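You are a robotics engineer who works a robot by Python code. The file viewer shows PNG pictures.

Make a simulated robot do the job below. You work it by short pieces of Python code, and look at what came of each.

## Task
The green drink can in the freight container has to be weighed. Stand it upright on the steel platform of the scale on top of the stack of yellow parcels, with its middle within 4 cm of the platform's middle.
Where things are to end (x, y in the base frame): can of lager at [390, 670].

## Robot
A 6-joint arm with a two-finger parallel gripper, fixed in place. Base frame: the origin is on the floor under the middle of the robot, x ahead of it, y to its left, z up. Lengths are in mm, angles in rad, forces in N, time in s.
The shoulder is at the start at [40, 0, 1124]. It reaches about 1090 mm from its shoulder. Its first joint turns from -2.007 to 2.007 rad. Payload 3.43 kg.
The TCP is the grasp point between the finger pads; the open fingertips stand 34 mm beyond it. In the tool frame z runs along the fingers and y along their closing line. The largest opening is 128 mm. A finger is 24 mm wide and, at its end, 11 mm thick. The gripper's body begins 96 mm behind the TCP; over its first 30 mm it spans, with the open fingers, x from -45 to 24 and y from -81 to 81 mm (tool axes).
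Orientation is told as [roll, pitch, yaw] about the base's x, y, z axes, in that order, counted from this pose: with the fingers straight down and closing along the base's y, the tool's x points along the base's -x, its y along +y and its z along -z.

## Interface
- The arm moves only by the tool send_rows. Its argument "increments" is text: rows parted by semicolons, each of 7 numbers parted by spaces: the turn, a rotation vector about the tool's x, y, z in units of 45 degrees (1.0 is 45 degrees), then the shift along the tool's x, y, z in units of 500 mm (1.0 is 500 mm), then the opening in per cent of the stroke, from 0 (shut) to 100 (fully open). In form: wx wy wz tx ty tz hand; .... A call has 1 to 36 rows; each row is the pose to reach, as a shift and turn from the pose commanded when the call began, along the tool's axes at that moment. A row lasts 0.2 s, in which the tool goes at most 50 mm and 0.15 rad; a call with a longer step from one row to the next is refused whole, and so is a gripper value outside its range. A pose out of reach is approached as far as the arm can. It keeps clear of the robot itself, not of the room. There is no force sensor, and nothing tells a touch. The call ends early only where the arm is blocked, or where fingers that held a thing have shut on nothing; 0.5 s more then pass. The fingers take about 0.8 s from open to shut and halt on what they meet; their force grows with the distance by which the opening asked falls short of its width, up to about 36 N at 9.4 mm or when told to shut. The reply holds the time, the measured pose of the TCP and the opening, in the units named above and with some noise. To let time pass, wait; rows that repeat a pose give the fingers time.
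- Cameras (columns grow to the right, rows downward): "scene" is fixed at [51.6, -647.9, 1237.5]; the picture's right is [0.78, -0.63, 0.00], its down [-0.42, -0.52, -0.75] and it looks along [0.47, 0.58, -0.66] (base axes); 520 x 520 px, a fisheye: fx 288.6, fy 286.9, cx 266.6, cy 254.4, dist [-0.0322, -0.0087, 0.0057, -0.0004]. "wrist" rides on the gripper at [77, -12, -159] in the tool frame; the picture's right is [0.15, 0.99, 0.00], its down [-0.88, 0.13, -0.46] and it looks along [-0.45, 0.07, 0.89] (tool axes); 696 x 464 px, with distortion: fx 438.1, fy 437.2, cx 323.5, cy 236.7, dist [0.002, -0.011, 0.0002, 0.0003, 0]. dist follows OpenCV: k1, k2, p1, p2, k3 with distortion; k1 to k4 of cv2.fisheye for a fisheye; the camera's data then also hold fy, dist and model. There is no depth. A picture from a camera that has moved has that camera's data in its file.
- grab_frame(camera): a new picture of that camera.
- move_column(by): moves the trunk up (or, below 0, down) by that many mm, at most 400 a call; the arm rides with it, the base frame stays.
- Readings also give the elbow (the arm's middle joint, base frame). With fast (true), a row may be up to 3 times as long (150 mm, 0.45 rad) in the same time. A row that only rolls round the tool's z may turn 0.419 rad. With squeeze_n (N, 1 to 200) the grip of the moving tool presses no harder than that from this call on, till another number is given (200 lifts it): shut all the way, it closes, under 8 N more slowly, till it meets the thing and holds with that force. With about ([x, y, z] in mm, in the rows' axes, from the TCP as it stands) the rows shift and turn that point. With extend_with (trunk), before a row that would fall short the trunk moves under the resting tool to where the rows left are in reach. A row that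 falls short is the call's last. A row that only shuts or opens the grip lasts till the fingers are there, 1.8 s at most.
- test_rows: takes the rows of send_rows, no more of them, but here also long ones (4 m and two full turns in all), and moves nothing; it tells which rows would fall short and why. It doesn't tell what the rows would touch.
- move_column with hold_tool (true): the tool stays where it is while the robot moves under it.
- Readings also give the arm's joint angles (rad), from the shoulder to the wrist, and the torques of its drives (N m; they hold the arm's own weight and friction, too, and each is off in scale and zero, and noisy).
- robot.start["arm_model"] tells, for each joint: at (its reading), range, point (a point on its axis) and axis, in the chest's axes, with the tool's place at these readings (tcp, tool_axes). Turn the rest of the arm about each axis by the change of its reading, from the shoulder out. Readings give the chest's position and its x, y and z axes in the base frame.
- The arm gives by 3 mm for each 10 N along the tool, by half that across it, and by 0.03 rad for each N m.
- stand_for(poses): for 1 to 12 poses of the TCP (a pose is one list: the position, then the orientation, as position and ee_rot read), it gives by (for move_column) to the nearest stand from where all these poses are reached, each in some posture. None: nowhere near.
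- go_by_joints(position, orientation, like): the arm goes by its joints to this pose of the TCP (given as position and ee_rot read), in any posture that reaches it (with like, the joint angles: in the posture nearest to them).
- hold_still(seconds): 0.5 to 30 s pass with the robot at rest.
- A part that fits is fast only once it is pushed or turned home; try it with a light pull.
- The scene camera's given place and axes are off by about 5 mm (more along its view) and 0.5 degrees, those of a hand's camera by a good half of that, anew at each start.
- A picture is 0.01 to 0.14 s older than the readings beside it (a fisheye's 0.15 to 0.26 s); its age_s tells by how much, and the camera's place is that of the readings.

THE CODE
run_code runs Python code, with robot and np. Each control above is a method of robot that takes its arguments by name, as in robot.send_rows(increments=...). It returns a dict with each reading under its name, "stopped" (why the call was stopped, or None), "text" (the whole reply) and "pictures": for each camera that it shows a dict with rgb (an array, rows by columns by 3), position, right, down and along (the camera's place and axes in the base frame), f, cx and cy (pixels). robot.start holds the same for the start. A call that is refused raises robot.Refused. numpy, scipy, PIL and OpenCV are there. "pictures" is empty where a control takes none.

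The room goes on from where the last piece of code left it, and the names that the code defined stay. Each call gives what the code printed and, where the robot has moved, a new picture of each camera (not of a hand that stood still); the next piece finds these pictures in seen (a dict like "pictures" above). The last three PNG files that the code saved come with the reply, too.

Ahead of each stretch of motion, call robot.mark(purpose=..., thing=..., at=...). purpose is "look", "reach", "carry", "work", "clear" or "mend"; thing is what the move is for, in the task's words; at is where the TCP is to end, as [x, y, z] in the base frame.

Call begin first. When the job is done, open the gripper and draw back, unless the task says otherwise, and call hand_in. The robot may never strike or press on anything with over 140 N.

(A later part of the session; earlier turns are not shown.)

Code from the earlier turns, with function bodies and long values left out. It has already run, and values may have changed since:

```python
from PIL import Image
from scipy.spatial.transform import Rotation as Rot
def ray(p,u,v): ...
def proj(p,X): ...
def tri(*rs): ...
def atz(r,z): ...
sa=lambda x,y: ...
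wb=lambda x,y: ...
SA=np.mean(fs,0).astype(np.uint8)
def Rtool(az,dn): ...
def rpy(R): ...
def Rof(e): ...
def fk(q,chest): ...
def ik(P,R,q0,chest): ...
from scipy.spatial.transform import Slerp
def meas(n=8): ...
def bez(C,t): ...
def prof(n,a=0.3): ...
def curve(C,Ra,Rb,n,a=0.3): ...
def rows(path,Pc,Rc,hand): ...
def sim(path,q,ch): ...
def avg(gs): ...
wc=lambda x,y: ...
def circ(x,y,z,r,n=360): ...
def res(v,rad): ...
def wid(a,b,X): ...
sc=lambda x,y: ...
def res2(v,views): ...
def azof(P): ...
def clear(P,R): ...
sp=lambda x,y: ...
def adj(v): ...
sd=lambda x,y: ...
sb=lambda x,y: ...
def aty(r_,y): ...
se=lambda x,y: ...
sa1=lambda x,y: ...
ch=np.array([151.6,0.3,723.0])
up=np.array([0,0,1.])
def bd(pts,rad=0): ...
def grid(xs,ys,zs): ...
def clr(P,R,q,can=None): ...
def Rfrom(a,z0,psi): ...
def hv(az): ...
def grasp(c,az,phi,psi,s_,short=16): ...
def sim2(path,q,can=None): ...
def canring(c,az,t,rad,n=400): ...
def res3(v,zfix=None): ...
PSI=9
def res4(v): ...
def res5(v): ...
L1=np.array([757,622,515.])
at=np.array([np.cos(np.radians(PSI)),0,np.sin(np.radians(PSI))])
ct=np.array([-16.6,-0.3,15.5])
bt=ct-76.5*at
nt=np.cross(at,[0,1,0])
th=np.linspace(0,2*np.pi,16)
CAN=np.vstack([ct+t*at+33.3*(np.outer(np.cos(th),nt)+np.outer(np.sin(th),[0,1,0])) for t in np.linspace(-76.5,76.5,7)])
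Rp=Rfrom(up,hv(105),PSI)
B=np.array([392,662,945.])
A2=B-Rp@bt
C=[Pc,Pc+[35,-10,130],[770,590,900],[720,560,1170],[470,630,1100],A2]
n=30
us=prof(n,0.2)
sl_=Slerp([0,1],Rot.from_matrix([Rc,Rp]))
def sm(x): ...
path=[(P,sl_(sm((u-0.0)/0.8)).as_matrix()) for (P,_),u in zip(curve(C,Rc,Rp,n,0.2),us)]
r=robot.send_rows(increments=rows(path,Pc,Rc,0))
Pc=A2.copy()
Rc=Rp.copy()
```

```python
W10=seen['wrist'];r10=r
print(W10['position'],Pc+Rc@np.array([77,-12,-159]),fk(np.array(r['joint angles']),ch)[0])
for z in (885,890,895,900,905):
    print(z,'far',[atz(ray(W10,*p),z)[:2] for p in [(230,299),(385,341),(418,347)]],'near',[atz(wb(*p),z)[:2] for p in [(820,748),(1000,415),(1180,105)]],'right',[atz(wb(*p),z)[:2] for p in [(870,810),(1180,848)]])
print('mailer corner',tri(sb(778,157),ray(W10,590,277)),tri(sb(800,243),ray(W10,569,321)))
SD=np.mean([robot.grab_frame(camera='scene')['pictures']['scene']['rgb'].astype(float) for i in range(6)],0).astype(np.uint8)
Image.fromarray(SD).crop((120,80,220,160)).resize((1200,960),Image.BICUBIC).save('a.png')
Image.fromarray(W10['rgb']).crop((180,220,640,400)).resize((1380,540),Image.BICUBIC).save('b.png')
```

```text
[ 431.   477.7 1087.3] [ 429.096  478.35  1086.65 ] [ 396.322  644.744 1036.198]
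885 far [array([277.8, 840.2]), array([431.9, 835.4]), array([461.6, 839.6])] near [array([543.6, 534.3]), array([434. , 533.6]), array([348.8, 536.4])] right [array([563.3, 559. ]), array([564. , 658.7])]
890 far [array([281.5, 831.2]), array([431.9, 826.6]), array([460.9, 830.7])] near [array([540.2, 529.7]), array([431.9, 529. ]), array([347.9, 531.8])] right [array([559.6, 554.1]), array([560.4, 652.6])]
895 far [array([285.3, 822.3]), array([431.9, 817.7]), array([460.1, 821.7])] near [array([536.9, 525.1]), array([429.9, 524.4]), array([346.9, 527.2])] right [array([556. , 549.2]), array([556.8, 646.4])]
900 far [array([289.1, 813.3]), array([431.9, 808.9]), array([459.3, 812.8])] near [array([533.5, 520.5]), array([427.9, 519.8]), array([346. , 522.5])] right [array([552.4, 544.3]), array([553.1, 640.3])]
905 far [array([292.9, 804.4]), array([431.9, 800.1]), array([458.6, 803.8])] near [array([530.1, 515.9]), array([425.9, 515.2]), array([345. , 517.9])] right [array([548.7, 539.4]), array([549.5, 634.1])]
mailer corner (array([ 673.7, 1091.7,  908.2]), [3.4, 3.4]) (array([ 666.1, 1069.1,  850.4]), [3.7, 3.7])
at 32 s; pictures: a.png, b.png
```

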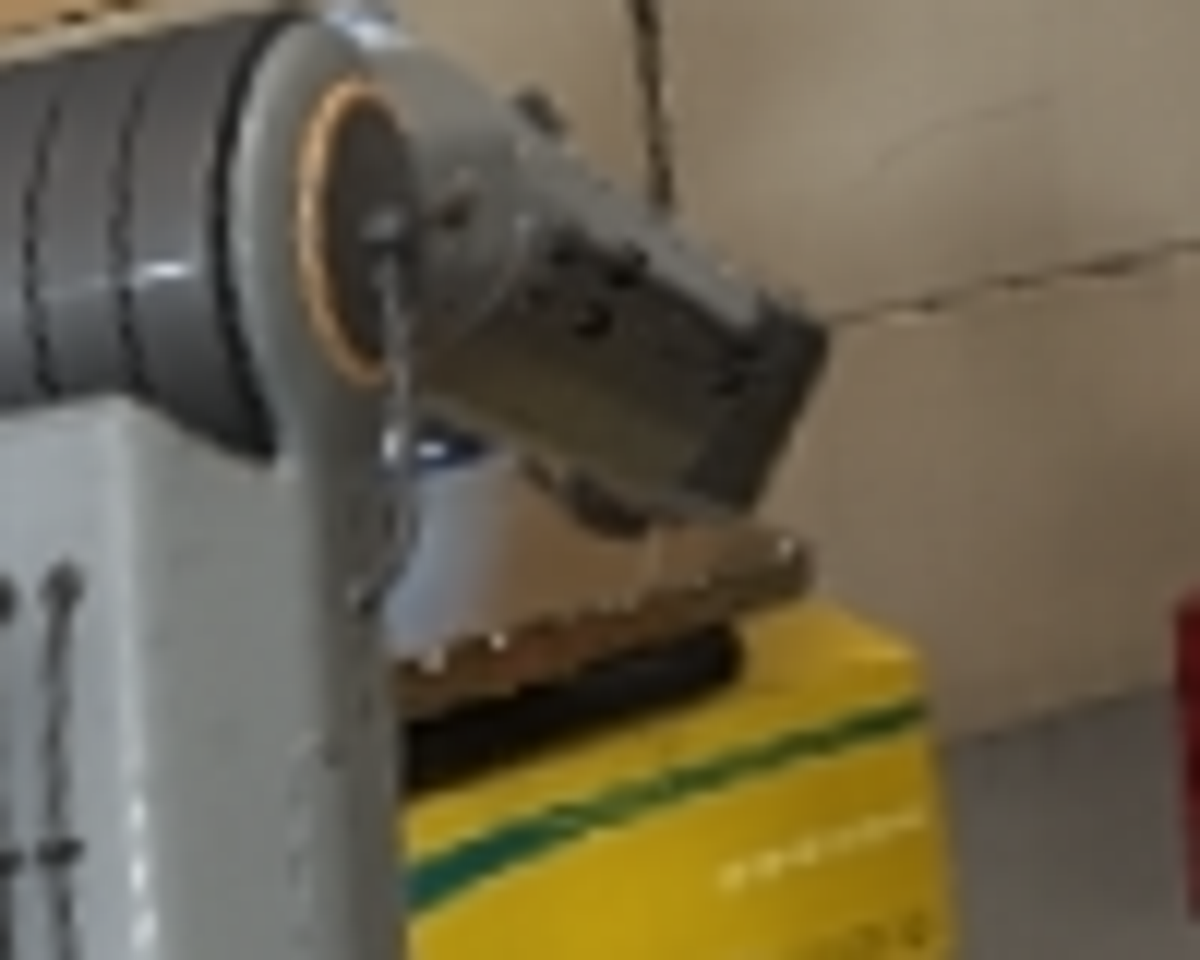

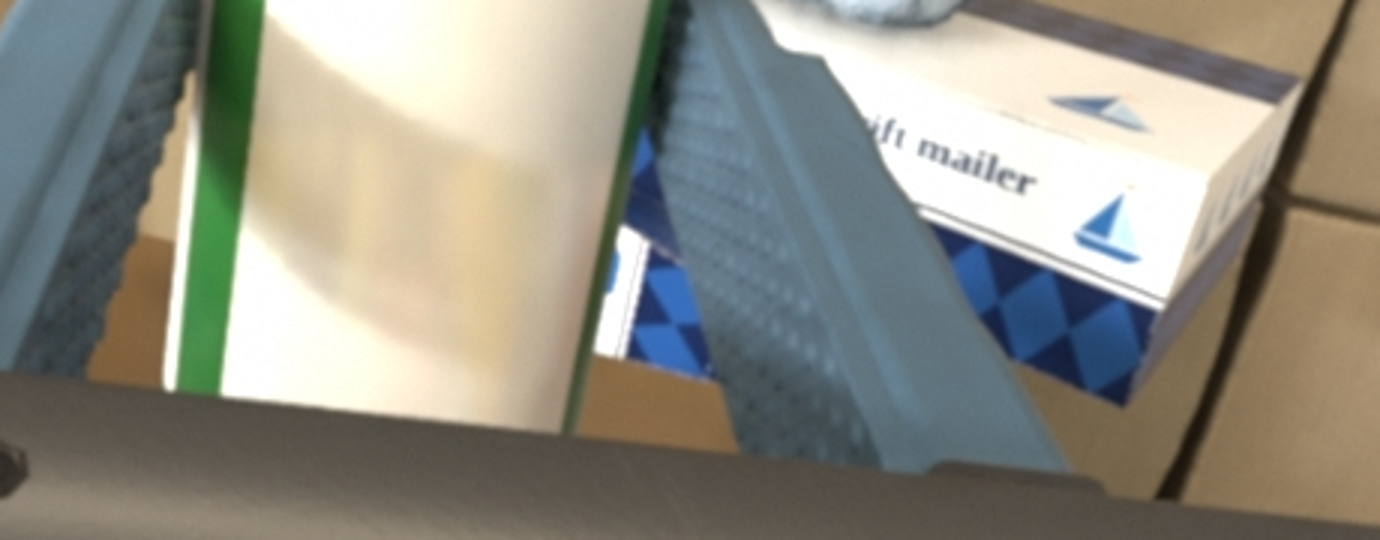

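```python
D=Pc+[0,4,-48]
path=[(Pc+(D-Pc)*u,Rc) for u in (0.12,0.38,0.64,0.83,0.94,1)]
robot.mark(purpose="carry",thing="green drink can",at=D.round().tolist())
r=robot.send_rows(increments=rows(path,Pc,Rc,0));print(r['text'],D,fk(np.array(r['joint angles']),ch)[0]);Pc=D.copy()
```

```text
time_s: 33.8
position: [397.0, 650.9, 989.4]
ee_rot: [3.13, 1.414, 1.827]
finger_gap: 65.3
joint angles: [-0.922, 0.218, 0.0, 1.878, 2.079, 1.112, 0.869]
joint torques: [0.36, -23.55, -0.92, -13.07, 1.67, 1.57, -0.02]
elbow: [230.0, 105.1, 1125.0]
joints allow a turn about the tool's z of: [2.094, -3.84]
trunk travel left (down, up): [-239.0, 551.0]
chest position: [151.6, 0.4, 723.1]
chest axes: [[1.0, 0.0, -0.0002], [0.0, 1.0, -0.0002], [0.0002, 0.0002, 1.0]] [396.924 648.782 987.471] [397.417 649.688 988.167]
at 34 s; pictures: scene, wrist
```

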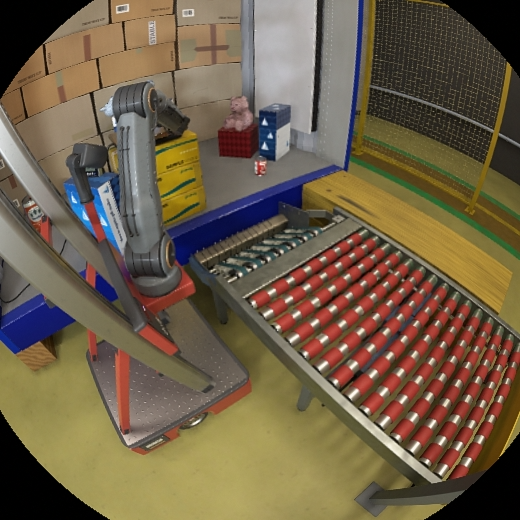

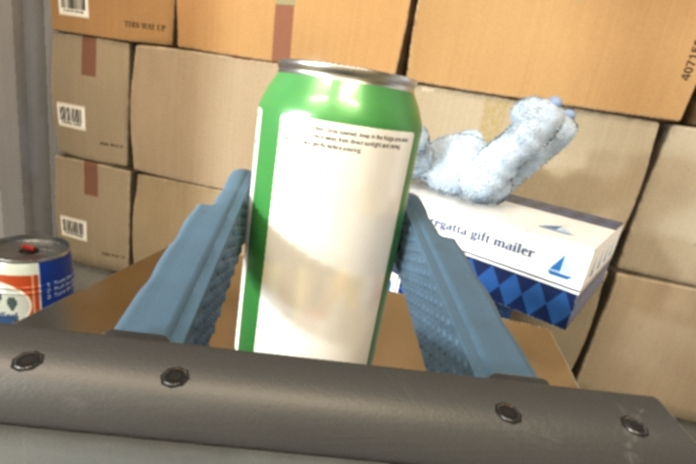

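```python
W11=seen['wrist'];r11=r
print(W11['position'],Pc+Rc@np.array([77,-12,-159]))
for z in (885,890,895,900):
    print(z,'far',[atz(ray(W11,*p),z)[:2] for p in [(395,294),(505,319),(550,329)]],'right',[atz(ray(W11,*p),z)[:2] for p in [(565,355),(578,385)]],'left',[atz(ray(W11,*p),z)[:2] for p in [(165,249),(90,286),(20,321)]])
Image.fromarray(W11['rgb']).crop((0,200,696,420)).resize((1740,550),Image.BICUBIC).save('b.png')
```

```text
[ 432.6  482.4 1041. ] [ 429.096  482.35  1038.65 ]
885 far [array([432.3, 844.9]), array([526.1, 846.8]), array([562.5, 848. ])] right [array([563.5, 806.5]), array([561.3, 767. ])] left [array([218.8, 823.9]), array([217.7, 730.5]), array([217.5, 672.8])]
890 far [array([432.3, 833.3]), array([523.1, 835.1]), array([558.3, 836.3])] right [array([559.3, 796.2]), array([557.2, 757.9])] left [array([225.6, 813. ]), array([224.6, 722.6]), array([224.4, 666.7])]
895 far [array([432.3, 821.7]), array([520.1, 823.5]), array([554.1, 824.6])] right [array([555.1, 785.8]), array([553.1, 748.8])] left [array([232.5, 802. ]), array([231.5, 714.6]), array([231.2, 660.6])]
900 far [array([432.3, 810. ]), array([517.1, 811.8]), array([550. , 812.9])] right [array([550.9, 775.4]), array([548.9, 739.6])] left [array([239.3, 791.1]), array([238.4, 706.7]), array([238.1, 654.5])]
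at 34 s; pictures: b.png
```

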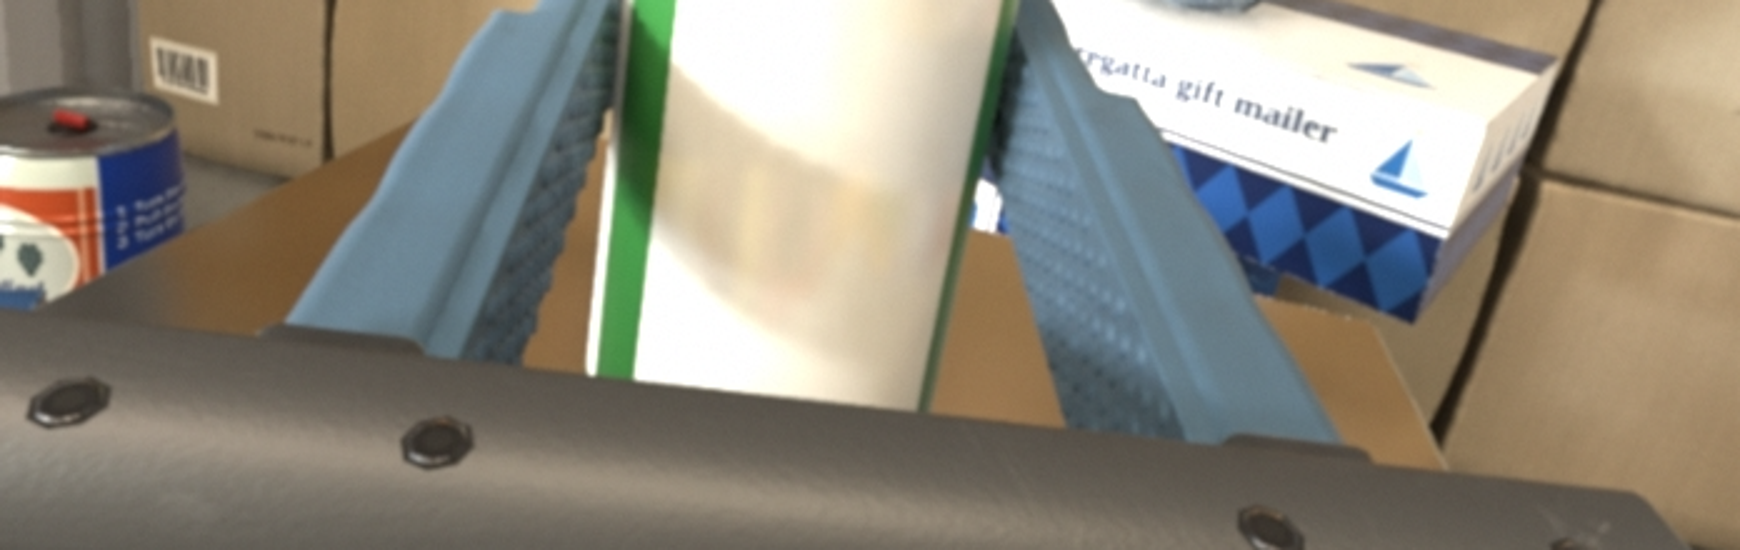

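```python
D=Pc+[0,0,-5]
path=[(Pc+(D-Pc)*u,Rc) for u in (0.55,1)]
robot.mark(purpose="carry",thing="green drink can",at=D.round().tolist())
r=robot.send_rows(increments=rows(path,Pc,Rc,0));print(r['text'],D,fk(np.array(r['joint angles']),ch)[0]);Pc=D.copy()
```

```text
time_s: 34.4
position: [398.2, 648.6, 983.9]
ee_rot: [3.132, 1.414, 1.827]
finger_gap: 65.3
joint angles: [-0.922, 0.222, 0.0, 1.887, 2.086, 1.119, 0.857]
joint torques: [0.33, -23.34, -0.99, -13.33, 1.74, 1.54, -0.04]
elbow: [232.0, 108.4, 1122.3]
joints allow a turn about the tool's z of: [2.094, -3.84]
trunk travel left (down, up): [-239.0, 551.0]
chest position: [151.6, 0.4, 723.1]
chest axes: [[1.0, 0.0, -0.0001], [0.0, 1.0, -0.0002], [0.0001, 0.0002, 1.0]] [396.924 648.782 982.471] [397.093 649.096 983.011]
at 34 s; pictures: scene, wrist
```

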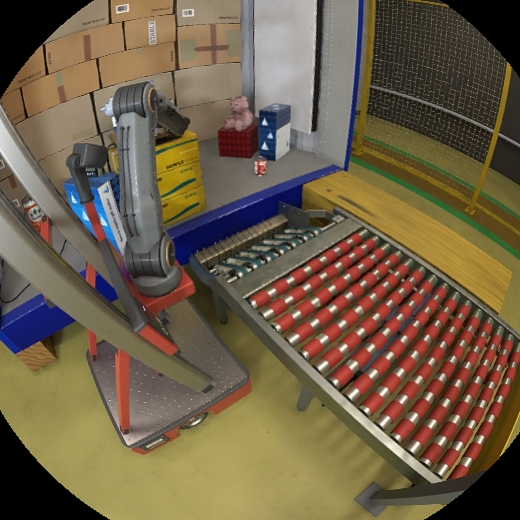

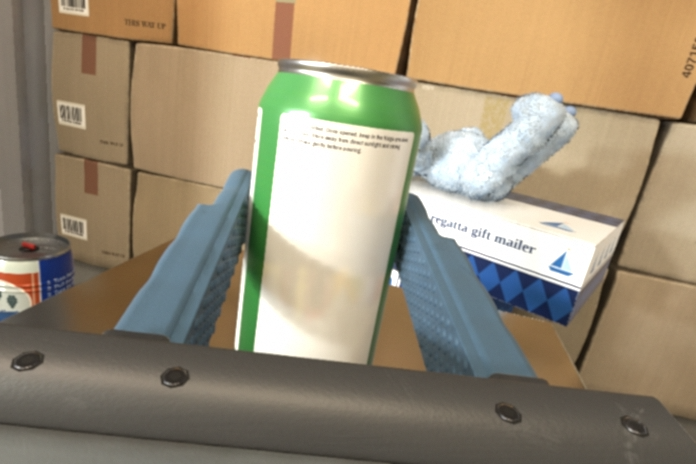

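```python
robot.mark(purpose="carry",thing="green drink can",at=(Pc+[0,0,-4]).round().tolist())
for i in range(3):
    D=Pc+[0,0,-3.]
    r=robot.send_rows(increments=rows([(D,Rc)],Pc,Rc,0));Pc=D.copy()
    tq=r['joint torques'];print(D,fk(np.array(r['joint angles']),ch)[0],tq,r['stopped'])
    if tq[4]+tq[5]<2.6 or r['stopped']:break
print(r['text'])
```

```text
[396.924 648.782 979.471] [397.171 649.117 983.339] [0.09, -19.0, -0.89, -9.9, 0.59, 0.61, -0.12] None
time_s: 34.8
position: [398.3, 649.1, 983.5]
ee_rot: [3.134, 1.413, 1.829]
finger_gap: 65.3
joint angles: [-0.922, 0.223, 0.0, 1.887, 2.089, 1.122, 0.853]
joint torques: [0.09, -19.0, -0.89, -9.9, 0.59, 0.61, -0.12]
elbow: [230.8, 107.7, 1126.7]
joints allow a turn about the tool's z of: [2.094, -3.84]
trunk travel left (down, up): [-239.0, 551.0]
chest position: [151.5, 0.2, 723.1]
chest axes: [[1.0, 0.0, -0.0001], [0.0, 1.0, -0.0001], [0.0001, 0.0001, 1.0]]
at 35 s; pictures: scene, wrist
```

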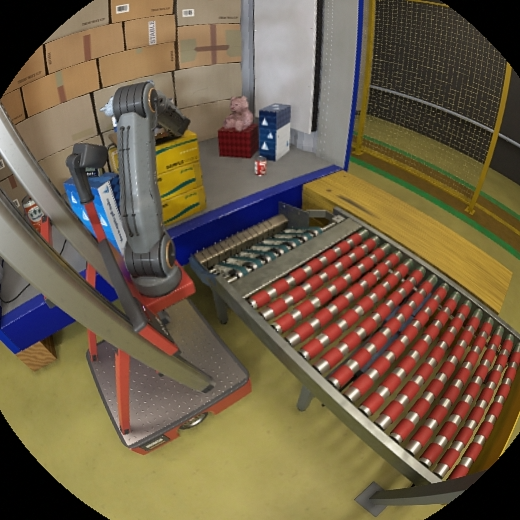

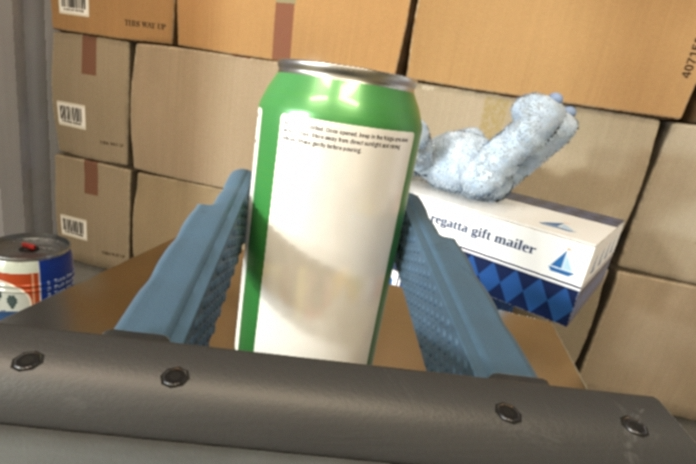

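```python
E=Pc-150*hv(105)+[0,0,55]
path=[(Pc,Rc)]+curve([Pc,Pc-70*hv(105)+[0,0,20],E],Rc,Rc,7,0.4)
sim2(path,r['joint angles'])
t=robot.test_rows(increments=rows(path,Pc,Rc,100))['text'];print(t);assert 'every row' in t
robot.mark(purpose="clear",thing="green drink can",at=E.round().tolist())
r=robot.send_rows(increments=rows(path,Pc,Rc,100));print(r['text']);Pc=E.copy()
```

```text
[397. 649. 979.] [-0.92  0.22 -0.    1.89  2.09  1.12  0.85] 0.0 {'fore': 70, 'wr': 14, 'body': 10, 'cam': 111, 'fing': 51} 
[399. 641. 982.] [-0.91  0.21 -0.    1.91  2.08  1.13  0.85] 0.0 {'fore': 79, 'wr': 19, 'body': 13, 'cam': 115, 'fing': 54} (9, 0.0)
[405. 619. 989.] [-0.87  0.17 -0.    1.94  2.05  1.15  0.88] 0.0 {'fore': 101, 'wr': 35, 'body': 22, 'cam': 128, 'fing': 61} (24, 0.0)
[413. 590. 999.] [-0.82  0.13 -0.    1.97  2.02  1.18  0.91] 0.0 {'fore': 132, 'wr': 60, 'body': 36, 'cam': 151, 'fing': 71} (31, 0.0)
[ 420.  561. 1010.] [-0.77  0.08 -0.    1.99  1.97  1.22  0.95] 0.0 {'fore': 163, 'wr': 89, 'body': 53, 'cam': 177, 'fing': 86} (32, 0.0)
[ 428.  533. 1022.] [-0.71  0.04 -0.    2.01  1.93  1.26  0.99] 0.0 {'fore': 194, 'wr': 119, 'body': 78, 'cam': 204, 'fing': 101} (31, 0.0)
[ 434.  512. 1031.] [-0.67  0.01 -0.    2.02  1.9   1.29  1.03] 0.0 {'fore': 216, 'wr': 141, 'body': 99, 'cam': 225, 'fing': 114} (24, 0.0)
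[ 436.  504. 1034.] [-0.65  0.   -0.    2.02  1.89  1.3   1.04] 0.0 {'fore': 225, 'wr': 149, 'body': 107, 'cam': 233, 'fing': 118} (9, 0.0)
every row is in reach
time_s: 37.5
position: [436.7, 503.1, 1034.4]
ee_rot: [3.138, 1.412, 1.833]
finger_gap: 128.2
joint angles: [-0.648, 0.005, 0.0, 2.023, 1.89, 1.307, 1.038]
joint torques: [-0.4, -13.35, -1.02, -11.16, 1.21, 0.55, -0.07]
elbow: [187.8, 24.9, 1143.6]
joints allow a turn about the tool's z of: [1.92, -4.014]
trunk travel left (down, up): [-239.0, 551.0]
chest position: [151.5, 0.3, 723.1]
chest axes: [[1.0, 0.0001, 0.0], [-0.0001, 1.0, -0.0001], [0.0, 0.0001, 1.0]]
at 38 s; pictures: scene, wrist
```

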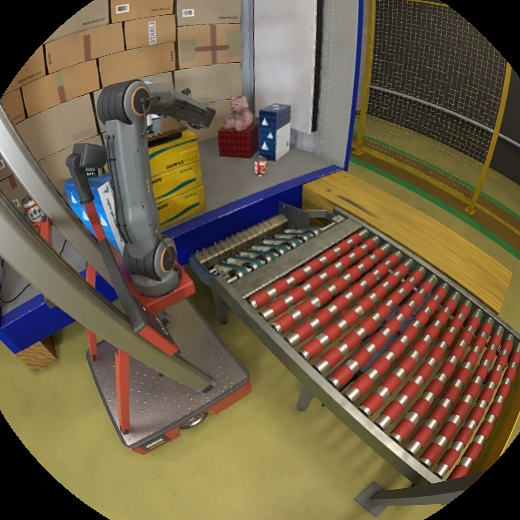

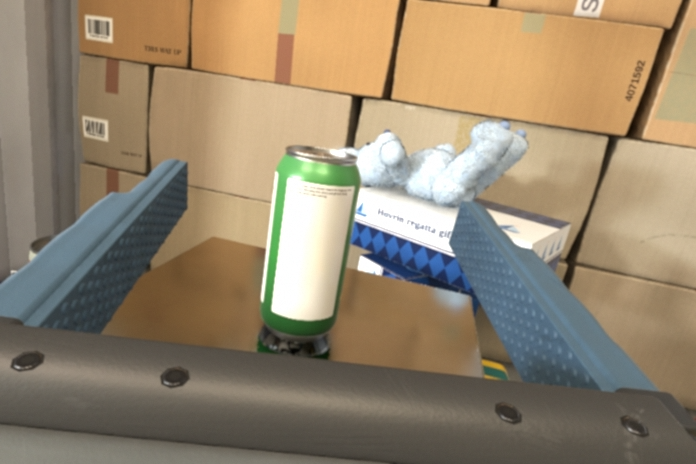

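```python
W12=seen['wrist']
print('lid',atz(ray(W12,321,155),893+152),'corners',atz(ray(W12,211,237),894),atz(ray(W12,471,296),894))
SE=np.mean([robot.grab_frame(camera='scene')['pictures']['scene']['rgb'].astype(float) for i in range(6)],0).astype(np.uint8)
ims=[np.array(Image.fromarray(a).crop((130,80,310,250)).resize((720,680),Image.BICUBIC)) for a in (SA,SE)]
Image.fromarray(np.hstack(ims)).save('a.png')
```

```text
lid [ 397.3  645.6 1045. ] corners [227.6 825.4 894. ] [552.2 825.4 894. ]
at 38 s; pictures: a.png
```

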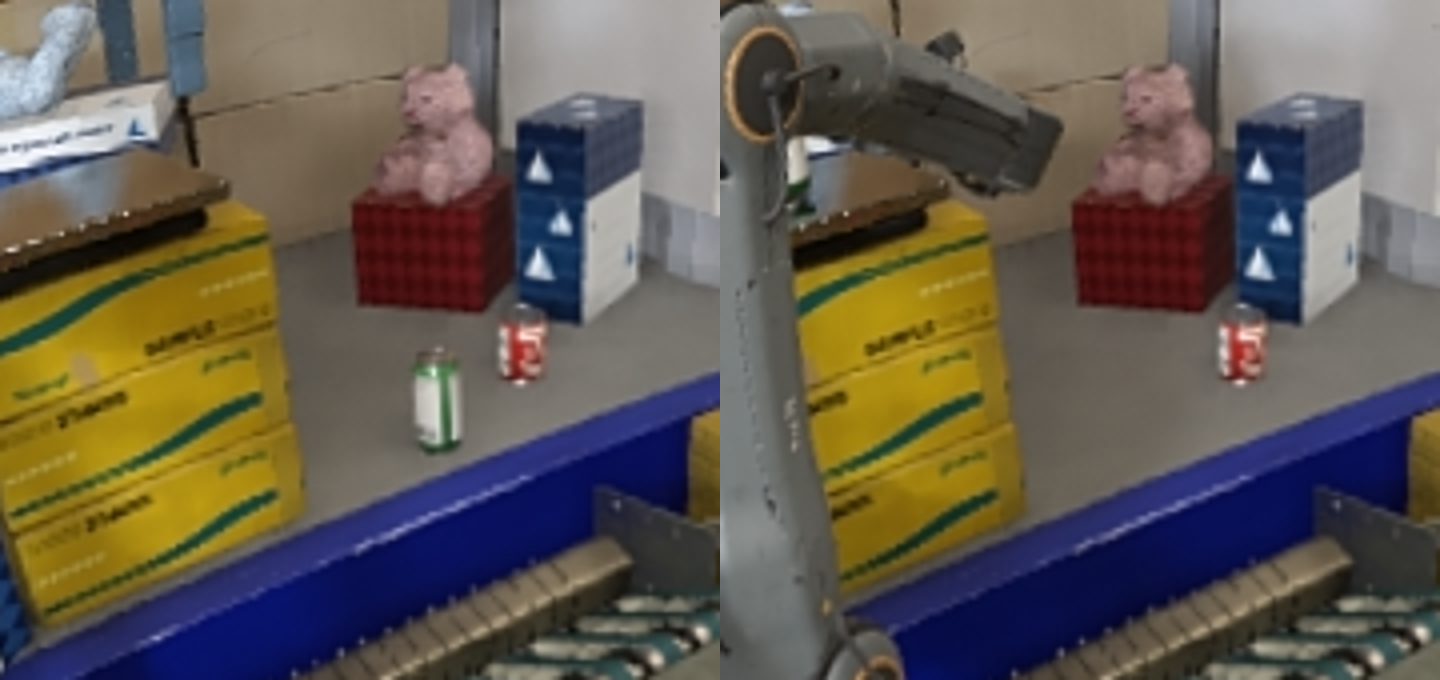

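```python
f_=atz(ray(W12,295,341),893);d=f_[:2]-W12['position'][:2];d/=np.linalg.norm(d);print('by foot',f_[:2]+25*d)
a=ray(W12,267,238)[1][:2];b=ray(W12,349,250)[1][:2];a/=np.linalg.norm(a);b/=np.linalg.norm(b)
m=(a+b)/np.linalg.norm(a+b);print('by width',W12['position'][:2]+m*33/np.sin(np.arccos(a@b)/2))
```

```text
by foot [392.74  667.351]
by width [393.72  660.237]
at 38 s; pictures: none, as the robot has not moved
```

Request:
hand_in()

```text
Handed in.
```

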